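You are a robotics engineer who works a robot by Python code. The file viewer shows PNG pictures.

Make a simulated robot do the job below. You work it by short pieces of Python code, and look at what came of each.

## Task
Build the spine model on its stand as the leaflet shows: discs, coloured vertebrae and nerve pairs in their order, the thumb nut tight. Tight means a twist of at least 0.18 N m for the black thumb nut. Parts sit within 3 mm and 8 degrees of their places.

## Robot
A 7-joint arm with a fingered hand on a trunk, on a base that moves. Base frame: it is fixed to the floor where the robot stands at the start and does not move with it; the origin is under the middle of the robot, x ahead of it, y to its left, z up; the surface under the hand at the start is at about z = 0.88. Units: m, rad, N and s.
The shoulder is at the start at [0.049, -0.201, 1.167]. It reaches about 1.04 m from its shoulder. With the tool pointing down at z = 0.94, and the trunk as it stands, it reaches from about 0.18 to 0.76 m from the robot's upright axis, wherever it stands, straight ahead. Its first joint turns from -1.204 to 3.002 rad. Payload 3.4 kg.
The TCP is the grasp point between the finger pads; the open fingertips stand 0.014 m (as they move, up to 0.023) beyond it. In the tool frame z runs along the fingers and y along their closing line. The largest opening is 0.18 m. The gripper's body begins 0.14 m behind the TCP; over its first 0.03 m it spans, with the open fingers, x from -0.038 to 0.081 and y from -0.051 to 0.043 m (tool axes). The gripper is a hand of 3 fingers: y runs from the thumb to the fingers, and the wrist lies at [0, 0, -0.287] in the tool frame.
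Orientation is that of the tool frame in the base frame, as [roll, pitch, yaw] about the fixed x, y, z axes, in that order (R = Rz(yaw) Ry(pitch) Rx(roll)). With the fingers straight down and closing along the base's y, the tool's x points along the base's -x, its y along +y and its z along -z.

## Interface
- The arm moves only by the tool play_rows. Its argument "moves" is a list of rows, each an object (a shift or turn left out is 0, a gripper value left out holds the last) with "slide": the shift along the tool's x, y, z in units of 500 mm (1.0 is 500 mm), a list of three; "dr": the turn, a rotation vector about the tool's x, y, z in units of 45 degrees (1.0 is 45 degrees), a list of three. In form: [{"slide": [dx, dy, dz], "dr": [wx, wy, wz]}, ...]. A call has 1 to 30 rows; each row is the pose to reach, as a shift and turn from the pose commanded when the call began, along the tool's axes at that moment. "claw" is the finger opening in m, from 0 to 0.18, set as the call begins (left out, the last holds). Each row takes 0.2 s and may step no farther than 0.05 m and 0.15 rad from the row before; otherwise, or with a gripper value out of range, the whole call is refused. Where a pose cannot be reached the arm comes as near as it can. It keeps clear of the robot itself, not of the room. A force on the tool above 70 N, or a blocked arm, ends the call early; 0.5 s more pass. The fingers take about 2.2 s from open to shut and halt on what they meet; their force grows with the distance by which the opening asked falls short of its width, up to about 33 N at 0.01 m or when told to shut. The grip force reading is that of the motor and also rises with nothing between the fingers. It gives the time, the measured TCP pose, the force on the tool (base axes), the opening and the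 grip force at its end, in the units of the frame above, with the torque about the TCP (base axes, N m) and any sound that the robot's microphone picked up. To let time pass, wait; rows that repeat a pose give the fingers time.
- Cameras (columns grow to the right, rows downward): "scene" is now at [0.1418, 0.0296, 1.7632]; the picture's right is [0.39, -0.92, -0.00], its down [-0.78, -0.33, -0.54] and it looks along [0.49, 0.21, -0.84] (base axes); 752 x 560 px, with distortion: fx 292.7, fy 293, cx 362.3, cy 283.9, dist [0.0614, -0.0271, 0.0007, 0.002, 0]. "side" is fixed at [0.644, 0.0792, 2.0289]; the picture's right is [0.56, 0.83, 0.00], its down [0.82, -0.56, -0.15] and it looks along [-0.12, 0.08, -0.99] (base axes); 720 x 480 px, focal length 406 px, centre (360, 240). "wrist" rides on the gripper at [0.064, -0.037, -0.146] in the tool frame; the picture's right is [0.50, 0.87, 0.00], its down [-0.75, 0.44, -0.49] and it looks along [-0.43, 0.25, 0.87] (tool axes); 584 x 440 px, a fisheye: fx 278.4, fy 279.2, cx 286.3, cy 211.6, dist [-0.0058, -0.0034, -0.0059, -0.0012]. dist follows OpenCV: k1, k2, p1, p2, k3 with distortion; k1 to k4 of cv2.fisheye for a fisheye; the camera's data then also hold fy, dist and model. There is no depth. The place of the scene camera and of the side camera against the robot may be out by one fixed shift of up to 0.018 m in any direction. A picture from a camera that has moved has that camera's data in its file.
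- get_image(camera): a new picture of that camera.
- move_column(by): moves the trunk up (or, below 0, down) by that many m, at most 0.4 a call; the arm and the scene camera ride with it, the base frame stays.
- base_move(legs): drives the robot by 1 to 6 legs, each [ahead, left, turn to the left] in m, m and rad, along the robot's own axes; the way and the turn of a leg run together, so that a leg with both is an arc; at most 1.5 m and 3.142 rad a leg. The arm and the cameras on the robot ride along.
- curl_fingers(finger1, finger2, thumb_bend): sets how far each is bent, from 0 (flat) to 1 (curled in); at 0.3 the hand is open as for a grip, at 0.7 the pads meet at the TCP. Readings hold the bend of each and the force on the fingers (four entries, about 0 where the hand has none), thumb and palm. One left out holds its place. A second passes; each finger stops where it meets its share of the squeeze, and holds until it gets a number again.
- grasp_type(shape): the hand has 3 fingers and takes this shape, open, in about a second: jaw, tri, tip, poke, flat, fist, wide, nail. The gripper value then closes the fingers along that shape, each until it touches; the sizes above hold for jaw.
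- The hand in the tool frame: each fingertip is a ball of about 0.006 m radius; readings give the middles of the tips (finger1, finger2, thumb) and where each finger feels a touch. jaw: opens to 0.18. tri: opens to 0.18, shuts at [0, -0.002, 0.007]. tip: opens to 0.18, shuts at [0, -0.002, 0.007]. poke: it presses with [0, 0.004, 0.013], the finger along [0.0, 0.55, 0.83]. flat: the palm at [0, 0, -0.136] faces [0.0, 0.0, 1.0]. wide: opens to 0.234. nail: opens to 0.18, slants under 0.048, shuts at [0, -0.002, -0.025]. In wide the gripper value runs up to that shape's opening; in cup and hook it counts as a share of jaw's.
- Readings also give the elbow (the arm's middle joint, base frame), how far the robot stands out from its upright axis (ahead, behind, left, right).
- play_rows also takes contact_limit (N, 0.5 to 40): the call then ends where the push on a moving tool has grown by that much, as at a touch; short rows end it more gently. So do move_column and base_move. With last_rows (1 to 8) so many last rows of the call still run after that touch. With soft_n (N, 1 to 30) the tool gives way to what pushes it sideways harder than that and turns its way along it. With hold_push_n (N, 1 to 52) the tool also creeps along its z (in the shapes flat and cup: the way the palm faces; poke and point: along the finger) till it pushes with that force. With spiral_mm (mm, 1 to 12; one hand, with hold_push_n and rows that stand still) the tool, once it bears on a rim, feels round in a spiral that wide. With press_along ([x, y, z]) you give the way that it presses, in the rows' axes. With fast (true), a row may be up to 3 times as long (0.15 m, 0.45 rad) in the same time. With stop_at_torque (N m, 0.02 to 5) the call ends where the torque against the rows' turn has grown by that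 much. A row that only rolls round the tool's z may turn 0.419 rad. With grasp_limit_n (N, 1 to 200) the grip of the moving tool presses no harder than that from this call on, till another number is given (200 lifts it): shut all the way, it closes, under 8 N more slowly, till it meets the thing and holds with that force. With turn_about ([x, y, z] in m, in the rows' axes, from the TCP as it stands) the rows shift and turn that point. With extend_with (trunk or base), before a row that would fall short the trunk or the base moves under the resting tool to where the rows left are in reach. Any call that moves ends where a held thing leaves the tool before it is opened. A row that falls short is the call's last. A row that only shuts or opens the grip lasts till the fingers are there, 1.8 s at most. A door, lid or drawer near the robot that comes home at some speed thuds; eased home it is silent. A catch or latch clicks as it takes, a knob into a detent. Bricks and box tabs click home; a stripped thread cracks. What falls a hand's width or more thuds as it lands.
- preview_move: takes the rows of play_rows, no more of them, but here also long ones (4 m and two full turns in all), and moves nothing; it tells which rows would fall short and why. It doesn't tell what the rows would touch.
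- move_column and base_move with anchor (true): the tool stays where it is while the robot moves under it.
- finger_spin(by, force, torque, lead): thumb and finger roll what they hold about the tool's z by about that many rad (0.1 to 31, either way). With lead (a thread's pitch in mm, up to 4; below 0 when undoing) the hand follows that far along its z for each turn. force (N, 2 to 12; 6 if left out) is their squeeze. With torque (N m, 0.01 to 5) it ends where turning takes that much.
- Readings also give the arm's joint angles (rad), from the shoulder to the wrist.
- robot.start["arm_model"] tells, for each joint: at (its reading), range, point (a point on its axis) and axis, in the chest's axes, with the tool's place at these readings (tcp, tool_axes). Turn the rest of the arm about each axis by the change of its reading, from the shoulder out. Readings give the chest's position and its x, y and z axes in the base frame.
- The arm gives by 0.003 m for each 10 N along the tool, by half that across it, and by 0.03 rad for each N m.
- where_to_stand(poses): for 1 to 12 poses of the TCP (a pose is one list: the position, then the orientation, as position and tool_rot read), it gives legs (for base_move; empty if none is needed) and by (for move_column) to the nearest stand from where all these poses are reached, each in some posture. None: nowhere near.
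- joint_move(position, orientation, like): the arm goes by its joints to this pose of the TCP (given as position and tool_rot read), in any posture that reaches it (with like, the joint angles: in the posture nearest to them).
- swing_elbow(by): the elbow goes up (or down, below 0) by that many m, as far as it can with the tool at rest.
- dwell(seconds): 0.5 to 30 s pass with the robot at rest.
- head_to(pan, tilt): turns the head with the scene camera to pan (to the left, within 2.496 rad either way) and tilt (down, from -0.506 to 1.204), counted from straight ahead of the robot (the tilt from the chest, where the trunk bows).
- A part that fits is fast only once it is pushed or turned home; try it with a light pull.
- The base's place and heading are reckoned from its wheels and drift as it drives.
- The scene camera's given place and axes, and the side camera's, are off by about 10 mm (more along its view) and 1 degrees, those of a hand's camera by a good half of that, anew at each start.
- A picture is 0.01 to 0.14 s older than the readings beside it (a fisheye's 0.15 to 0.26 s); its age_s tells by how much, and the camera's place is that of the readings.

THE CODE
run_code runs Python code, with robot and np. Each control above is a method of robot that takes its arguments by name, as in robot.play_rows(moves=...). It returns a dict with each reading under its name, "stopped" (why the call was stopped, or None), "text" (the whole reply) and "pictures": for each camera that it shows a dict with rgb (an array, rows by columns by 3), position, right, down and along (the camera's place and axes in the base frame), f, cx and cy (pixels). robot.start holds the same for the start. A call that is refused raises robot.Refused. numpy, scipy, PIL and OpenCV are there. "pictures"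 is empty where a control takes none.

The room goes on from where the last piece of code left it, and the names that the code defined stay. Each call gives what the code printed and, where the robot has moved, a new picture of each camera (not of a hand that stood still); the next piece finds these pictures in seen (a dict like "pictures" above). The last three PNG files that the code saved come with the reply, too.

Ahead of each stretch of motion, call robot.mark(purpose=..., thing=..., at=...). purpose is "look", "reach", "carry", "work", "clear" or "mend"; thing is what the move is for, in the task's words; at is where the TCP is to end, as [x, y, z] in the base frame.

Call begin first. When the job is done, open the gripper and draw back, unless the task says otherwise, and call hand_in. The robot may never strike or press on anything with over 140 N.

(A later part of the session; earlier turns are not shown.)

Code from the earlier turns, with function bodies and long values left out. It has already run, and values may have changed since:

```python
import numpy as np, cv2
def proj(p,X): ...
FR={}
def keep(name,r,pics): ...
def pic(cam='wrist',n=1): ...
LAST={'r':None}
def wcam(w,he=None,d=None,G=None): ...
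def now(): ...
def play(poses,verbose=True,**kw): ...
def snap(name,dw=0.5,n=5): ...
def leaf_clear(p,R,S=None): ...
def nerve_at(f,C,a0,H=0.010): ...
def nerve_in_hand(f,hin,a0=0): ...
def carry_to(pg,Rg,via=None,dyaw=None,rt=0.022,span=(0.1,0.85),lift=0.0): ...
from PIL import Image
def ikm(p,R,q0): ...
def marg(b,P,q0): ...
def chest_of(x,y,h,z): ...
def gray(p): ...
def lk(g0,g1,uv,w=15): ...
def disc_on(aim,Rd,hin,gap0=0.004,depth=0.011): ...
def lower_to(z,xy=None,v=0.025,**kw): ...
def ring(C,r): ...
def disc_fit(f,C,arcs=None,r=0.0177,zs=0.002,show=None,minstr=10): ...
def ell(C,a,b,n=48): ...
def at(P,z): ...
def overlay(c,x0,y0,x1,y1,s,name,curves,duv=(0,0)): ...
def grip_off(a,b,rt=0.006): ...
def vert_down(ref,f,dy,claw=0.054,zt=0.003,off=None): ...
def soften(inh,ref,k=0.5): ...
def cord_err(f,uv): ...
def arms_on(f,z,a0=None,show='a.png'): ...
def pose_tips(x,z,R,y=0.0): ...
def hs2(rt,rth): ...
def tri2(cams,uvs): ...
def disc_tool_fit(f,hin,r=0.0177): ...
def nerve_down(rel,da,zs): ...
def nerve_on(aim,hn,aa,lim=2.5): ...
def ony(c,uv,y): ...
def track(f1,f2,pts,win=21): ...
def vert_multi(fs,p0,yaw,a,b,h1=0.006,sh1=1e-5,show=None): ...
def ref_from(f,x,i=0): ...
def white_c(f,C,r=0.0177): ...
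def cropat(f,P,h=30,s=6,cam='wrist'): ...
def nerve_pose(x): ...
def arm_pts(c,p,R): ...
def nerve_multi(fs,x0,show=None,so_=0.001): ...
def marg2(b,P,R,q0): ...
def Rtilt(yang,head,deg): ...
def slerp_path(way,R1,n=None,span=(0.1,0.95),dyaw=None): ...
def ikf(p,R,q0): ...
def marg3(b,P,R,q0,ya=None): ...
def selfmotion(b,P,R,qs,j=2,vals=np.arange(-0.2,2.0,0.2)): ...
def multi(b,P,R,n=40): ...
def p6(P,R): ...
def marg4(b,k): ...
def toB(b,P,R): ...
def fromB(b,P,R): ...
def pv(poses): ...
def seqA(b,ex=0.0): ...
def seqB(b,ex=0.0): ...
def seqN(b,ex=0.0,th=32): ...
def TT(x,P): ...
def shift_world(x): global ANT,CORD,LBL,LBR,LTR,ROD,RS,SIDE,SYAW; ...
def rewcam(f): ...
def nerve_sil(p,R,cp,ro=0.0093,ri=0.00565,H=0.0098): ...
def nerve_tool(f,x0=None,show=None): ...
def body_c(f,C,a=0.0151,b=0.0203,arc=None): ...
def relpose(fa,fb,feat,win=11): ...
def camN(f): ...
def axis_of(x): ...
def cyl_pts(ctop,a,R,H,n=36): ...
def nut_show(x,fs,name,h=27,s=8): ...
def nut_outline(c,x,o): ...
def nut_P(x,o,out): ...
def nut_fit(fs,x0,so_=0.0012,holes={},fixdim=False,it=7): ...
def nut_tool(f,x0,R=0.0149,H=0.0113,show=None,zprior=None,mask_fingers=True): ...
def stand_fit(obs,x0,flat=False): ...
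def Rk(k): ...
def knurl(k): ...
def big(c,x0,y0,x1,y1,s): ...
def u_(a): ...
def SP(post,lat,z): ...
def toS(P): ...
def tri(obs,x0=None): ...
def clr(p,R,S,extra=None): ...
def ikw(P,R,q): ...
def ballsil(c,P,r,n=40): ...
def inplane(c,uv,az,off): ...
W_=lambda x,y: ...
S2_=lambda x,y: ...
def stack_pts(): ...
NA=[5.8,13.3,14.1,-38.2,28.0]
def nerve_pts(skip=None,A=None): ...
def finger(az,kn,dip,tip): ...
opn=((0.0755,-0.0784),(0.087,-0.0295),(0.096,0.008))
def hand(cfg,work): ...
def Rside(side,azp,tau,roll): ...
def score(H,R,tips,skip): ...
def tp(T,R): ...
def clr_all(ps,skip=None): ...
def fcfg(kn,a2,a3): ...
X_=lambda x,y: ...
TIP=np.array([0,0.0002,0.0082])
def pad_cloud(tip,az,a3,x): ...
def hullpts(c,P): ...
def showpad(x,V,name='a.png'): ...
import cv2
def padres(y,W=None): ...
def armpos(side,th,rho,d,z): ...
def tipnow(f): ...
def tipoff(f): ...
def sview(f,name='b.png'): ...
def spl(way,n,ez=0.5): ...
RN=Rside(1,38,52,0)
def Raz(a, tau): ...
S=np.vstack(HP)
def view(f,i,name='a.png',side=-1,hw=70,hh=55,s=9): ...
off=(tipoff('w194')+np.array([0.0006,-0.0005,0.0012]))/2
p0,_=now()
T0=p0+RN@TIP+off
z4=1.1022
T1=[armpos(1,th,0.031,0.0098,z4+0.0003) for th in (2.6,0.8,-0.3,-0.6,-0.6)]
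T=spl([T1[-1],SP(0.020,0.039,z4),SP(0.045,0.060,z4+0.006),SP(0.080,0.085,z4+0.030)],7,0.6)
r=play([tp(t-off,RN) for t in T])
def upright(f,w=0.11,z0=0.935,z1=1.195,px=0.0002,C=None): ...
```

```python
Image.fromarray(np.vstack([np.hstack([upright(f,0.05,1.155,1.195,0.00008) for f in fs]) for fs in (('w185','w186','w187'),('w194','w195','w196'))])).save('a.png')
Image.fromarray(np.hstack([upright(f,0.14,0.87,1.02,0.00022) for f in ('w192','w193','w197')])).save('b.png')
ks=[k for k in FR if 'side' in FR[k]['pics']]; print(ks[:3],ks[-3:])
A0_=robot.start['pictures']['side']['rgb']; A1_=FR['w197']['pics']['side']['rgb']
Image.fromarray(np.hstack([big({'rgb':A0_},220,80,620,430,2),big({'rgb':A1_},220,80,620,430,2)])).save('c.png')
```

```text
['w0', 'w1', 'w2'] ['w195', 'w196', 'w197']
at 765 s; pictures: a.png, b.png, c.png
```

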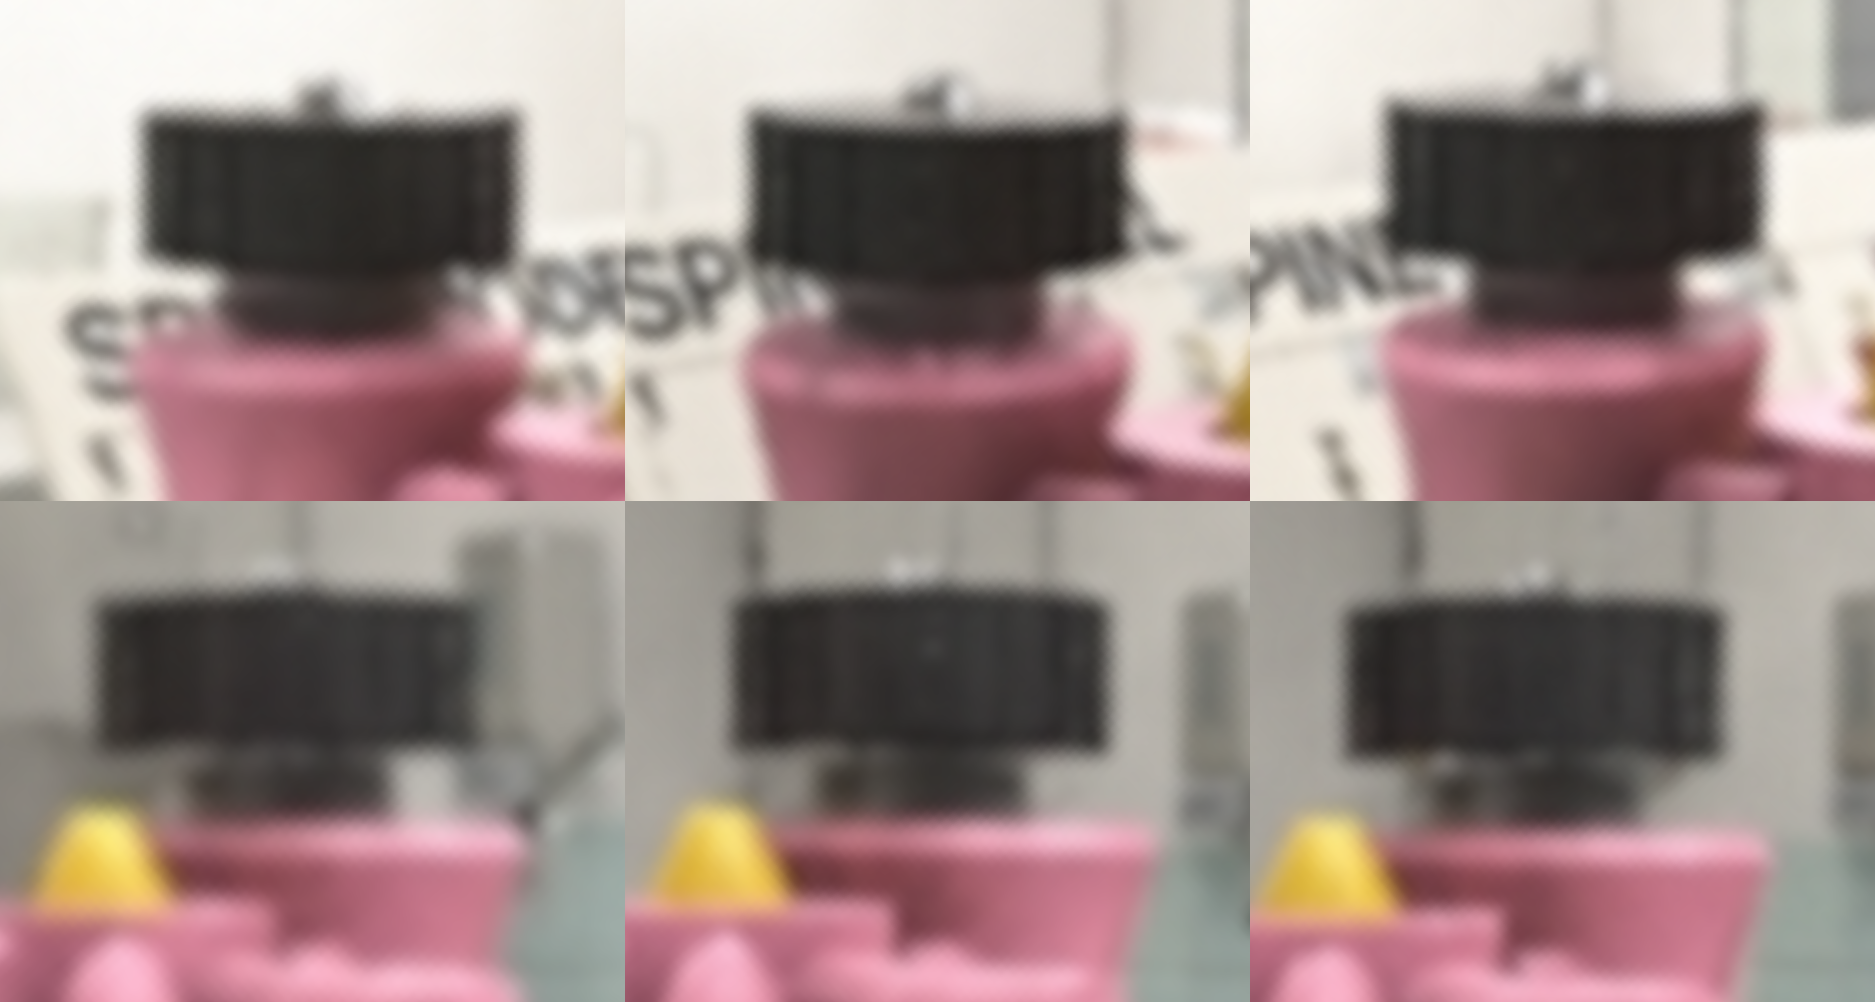

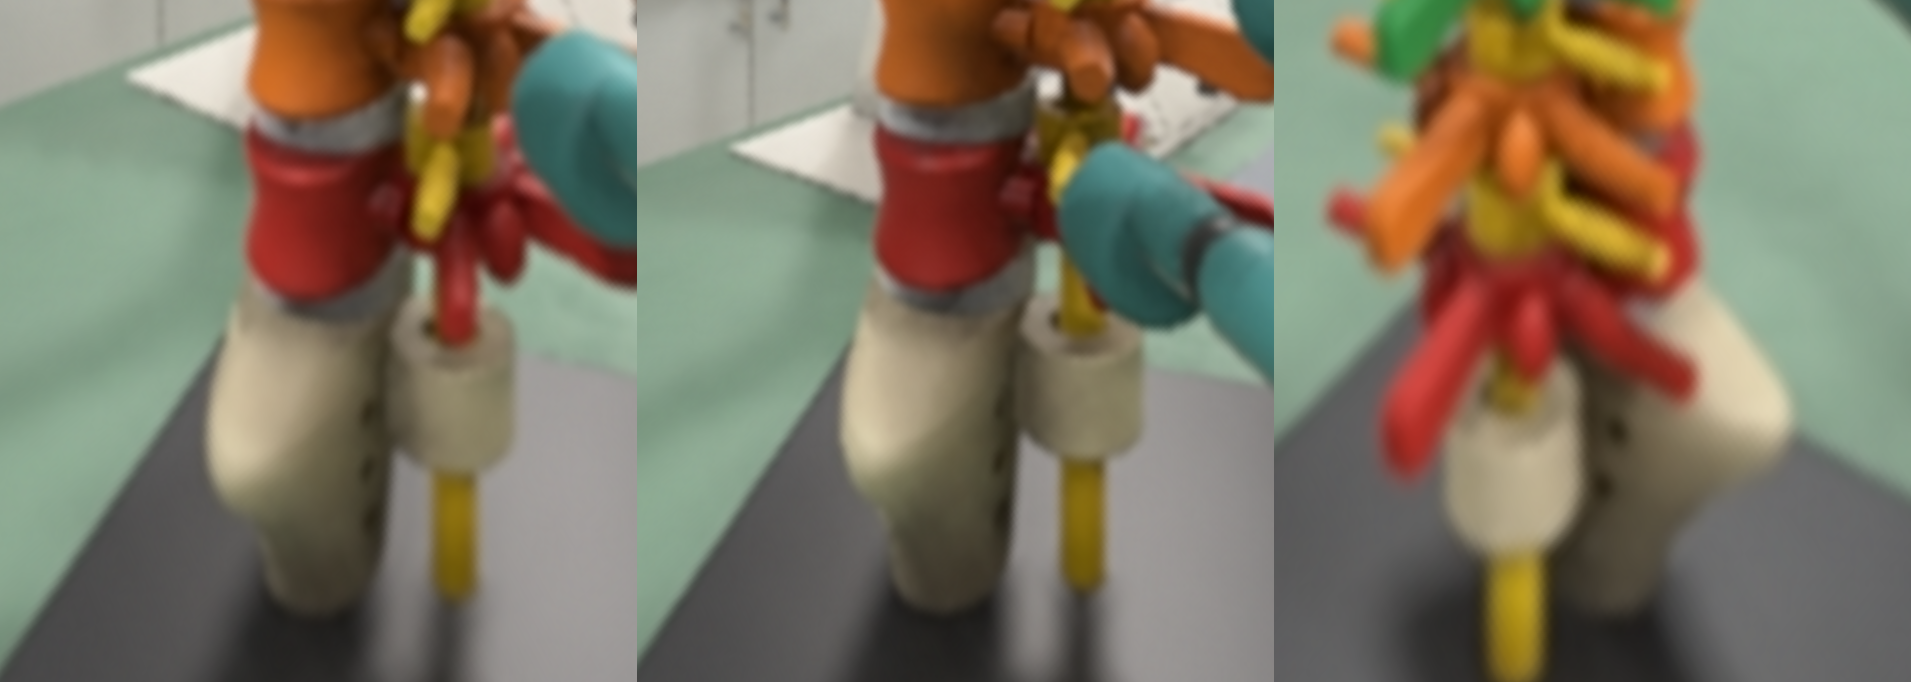

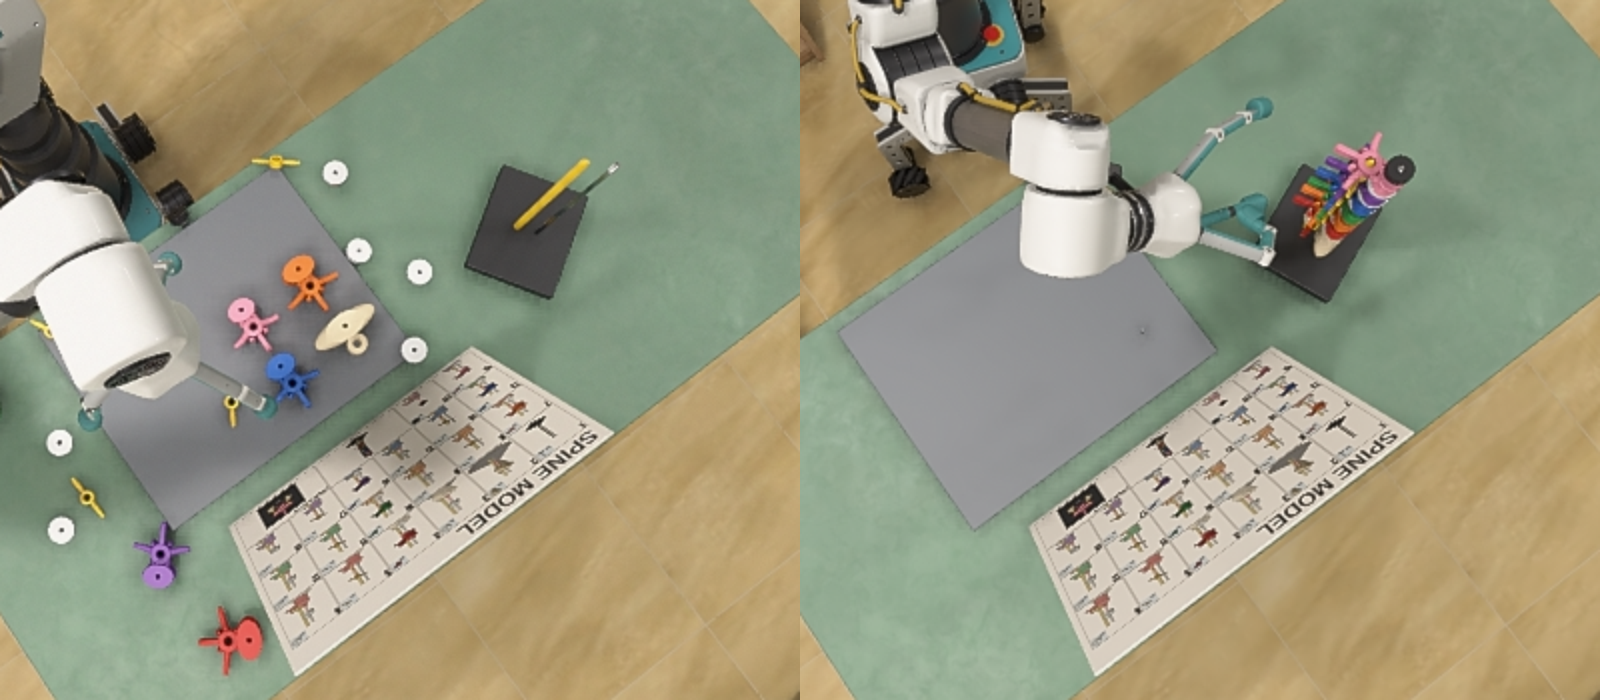

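```python
p0,R0=now(); pe=p0-0.07*R0[:,2]+np.array([-0.02,0,0.04])
ps=[(p0+(pe-p0)*e,R0) for e in (0.15,0.45,0.8,1.0)]
So=np.vstack(hand((opn,opn,opn),270))
print(pe,pv(ps),clr(pe,R0,So,nerve_pts())[0],leaf_clear(pe,R0,So)[0])
assert pv(ps).startswith('every')
robot.mark(purpose='clear',thing='spine model',at=list(np.round(pe,4)))
r=play(ps)
r=robot.grasp_type(shape='jaw'); LAST['r']=r; print(r['text'])
c=snap('w198',0,10); FR['w198']['pics']['side']=pic('side',12)
view('w198',2,'a.png',1,80,80,9); sview('w198')
```

```text
[0.5013 0.3251 1.2191] every row is in reach 0.1438 0.2564
t 767.3 stop: None | p [0.5008 0.3275 1.2184] yang 77.1 z [ 0.1752  0.767  -0.6172] F [-0.8, 0.5, -0.6] M [-0.04, -0.03, -0.01] gap 0.0816 ff 0.0 [0.0, 0.0, 0.1, 0.0, 0.1, 0.1] q [-0.51, 0.693, 1.564, 1.979, 1.55, -1.731, -0.522]
time_s: 768.2
position: [0.5008, 0.3276, 1.2184]
tool_rot: [2.236, 0.0, 2.917]
ft_force: [-0.7, -0.1, -0.3]
wrist_torque: [0.01, -0.04, -0.01]
finger_gap: 0.1794
finger_force: 0.0
shape: jaw
bend: [0.3, 0.31, 0.29]
finger forces: [0.1, 0.0, 0.1, 0.0, 0.0, 0.1]
fingertips: [[0.0839, 0.048, 0.0061], [-0.0811, 0.0468, 0.0082], [-0.0007, -0.0963, 0.0081]]
joint angles: [-0.51, 0.693, 1.564, 1.981, 1.55, -1.731, -0.522]
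elbow: [0.1629, 0.0556, 1.1645]
trunk travel left (down, up): [-0.511, 0.031]
robot x, y, heading: [-0.2506, 0.309, 1.266]
stands out: [0.297, 0.288, 0.266, 0.8]
chest position: [-0.2413, 0.3055, 1.4034]
chest axes: [[0.3016, 0.9534, -0.0005], [-0.9534, 0.3016, 0.0064], [0.0062, -0.0014, 1.0]]
head pan, tilt: [-0.3, 1.0]
w198 cam-cmd [1.0438 1.2944 0.9903] [-2.5039 -1.5606 -0.7894] read-cmd [-0.5093  2.5215 -0.674 ] []
crop origin 177 59
at 768 s; pictures: scene, wrist, side, a.png, b.png
```

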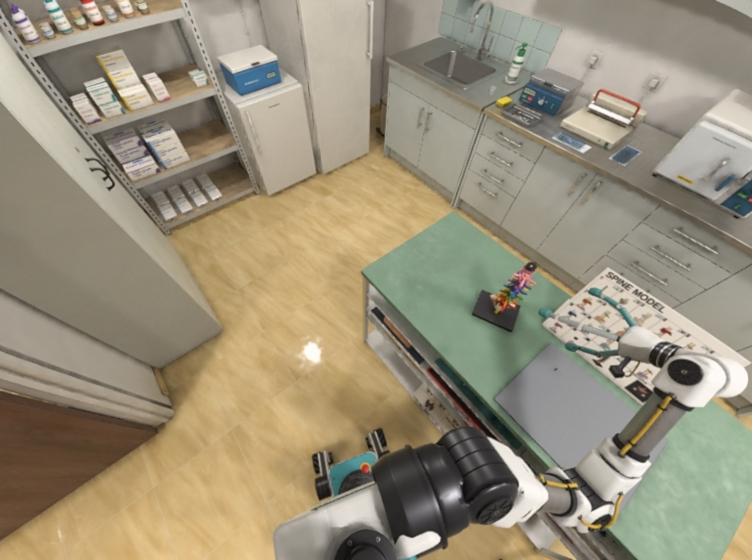

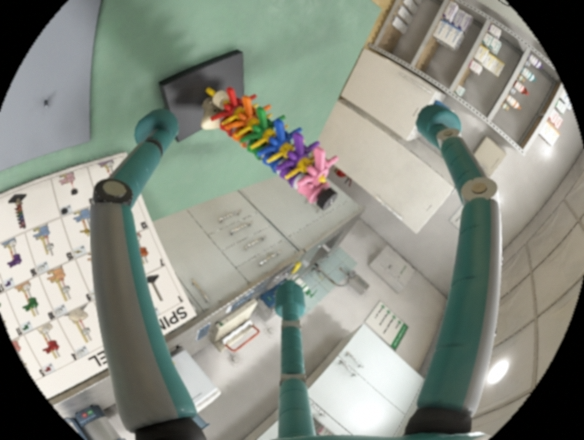

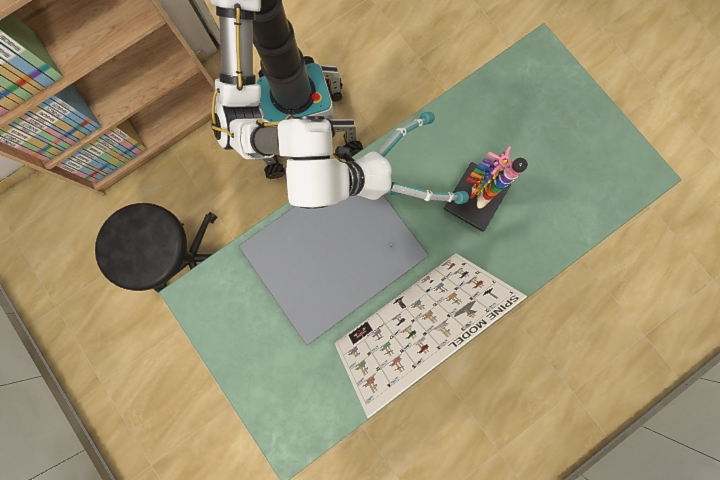

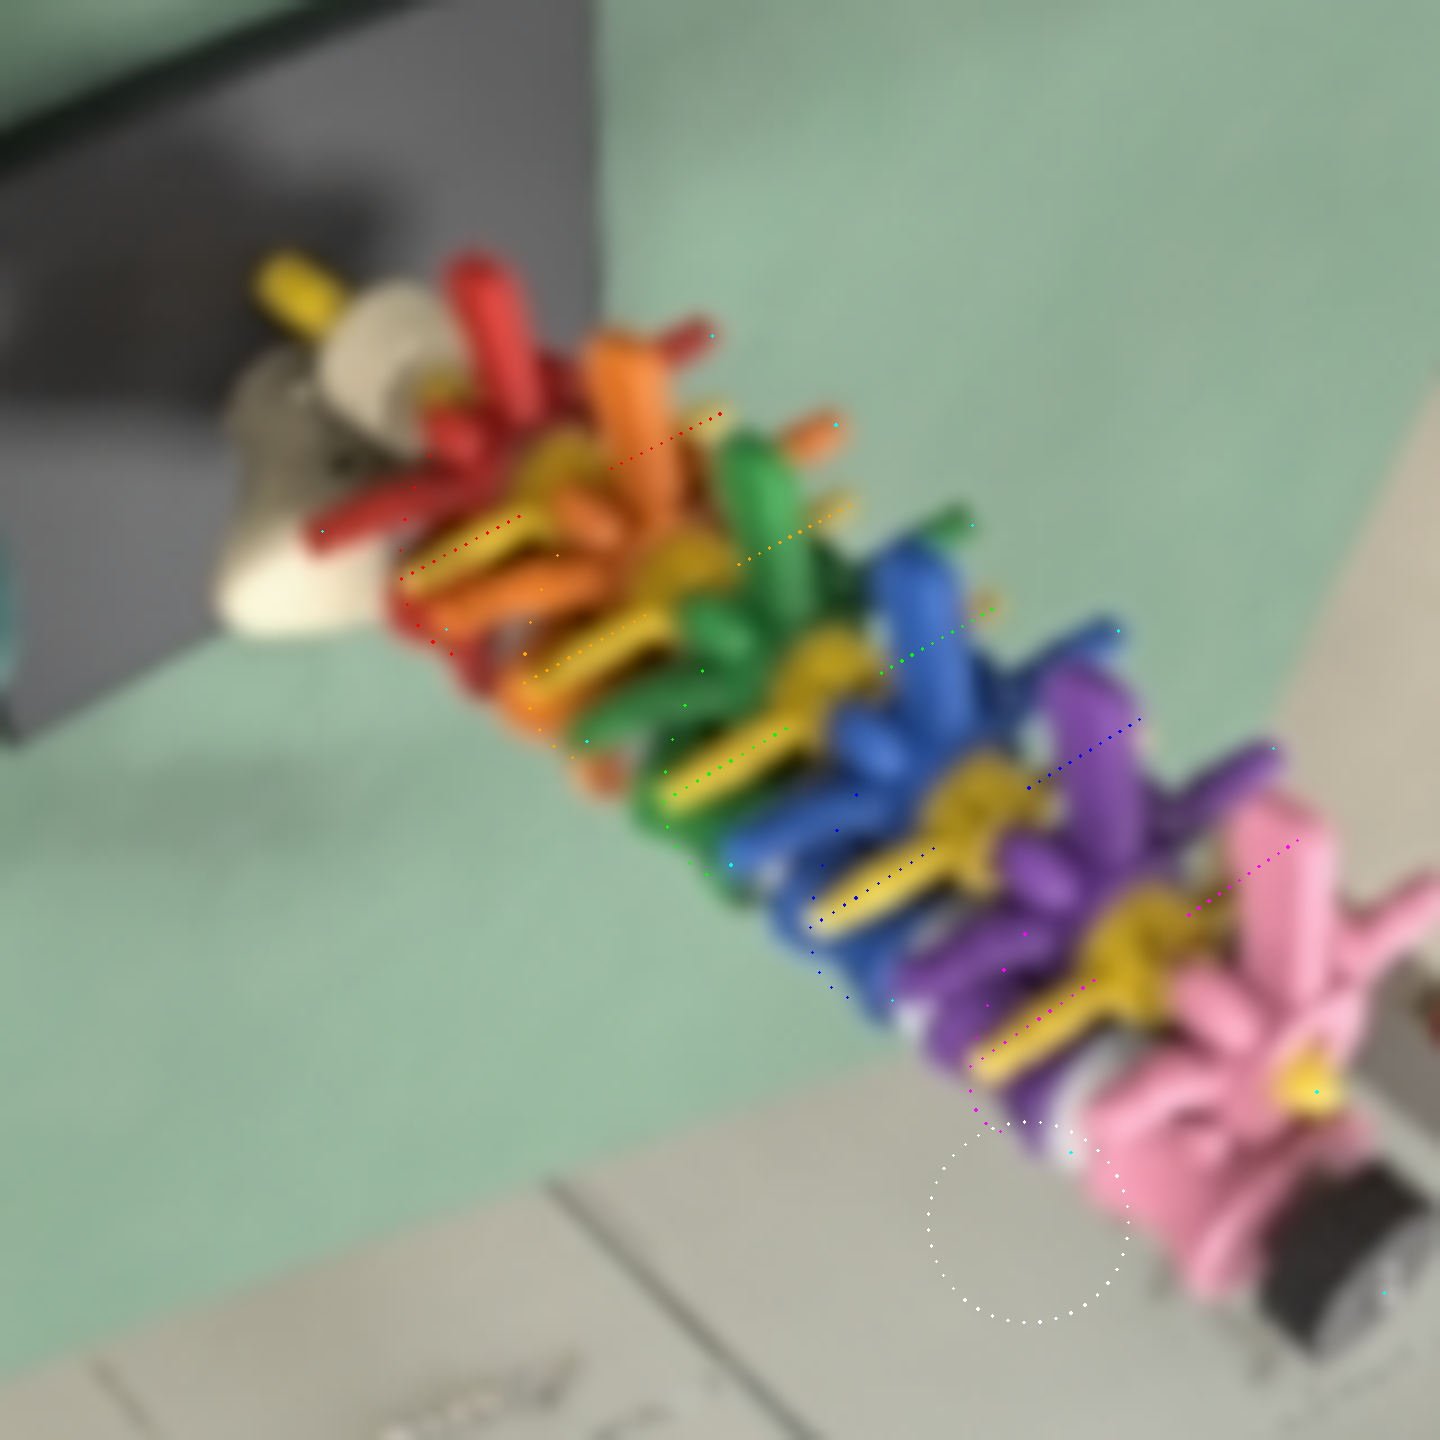

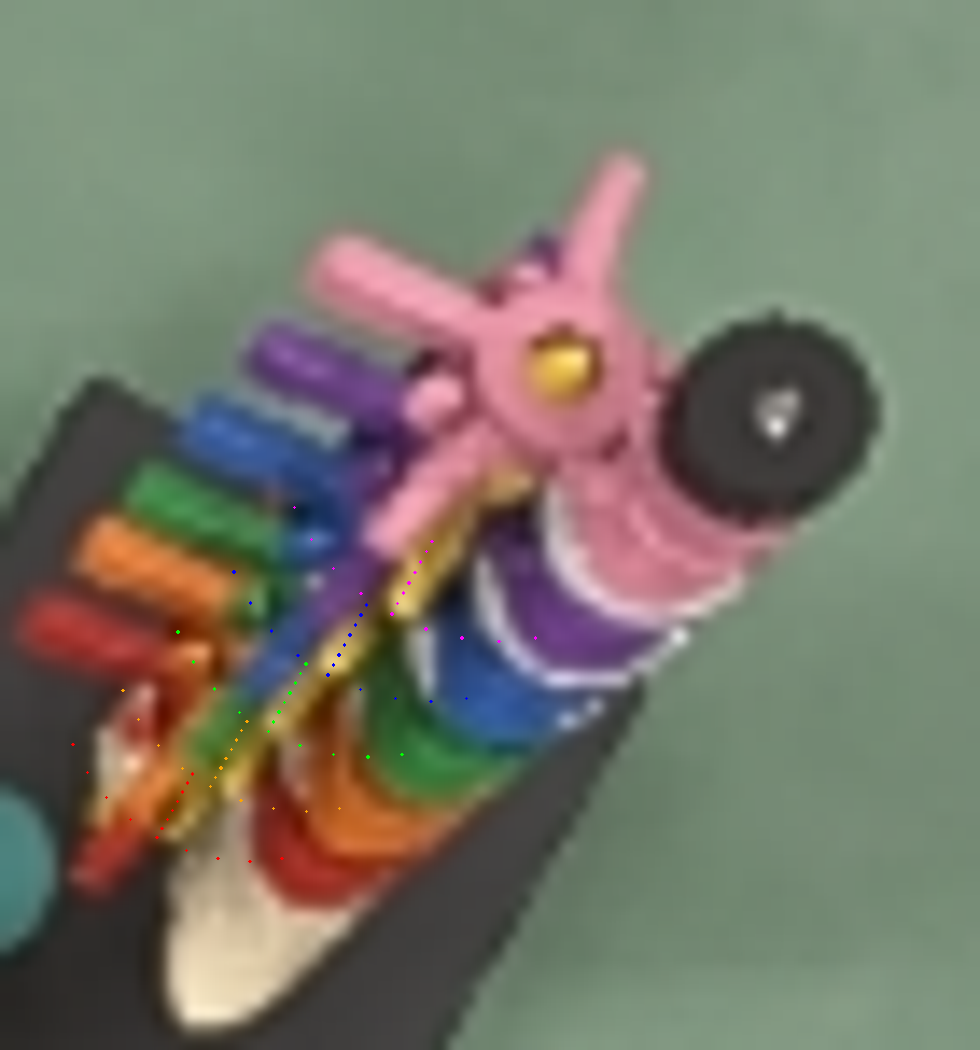

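Request:
hand_in()

```text
Handed in.
```

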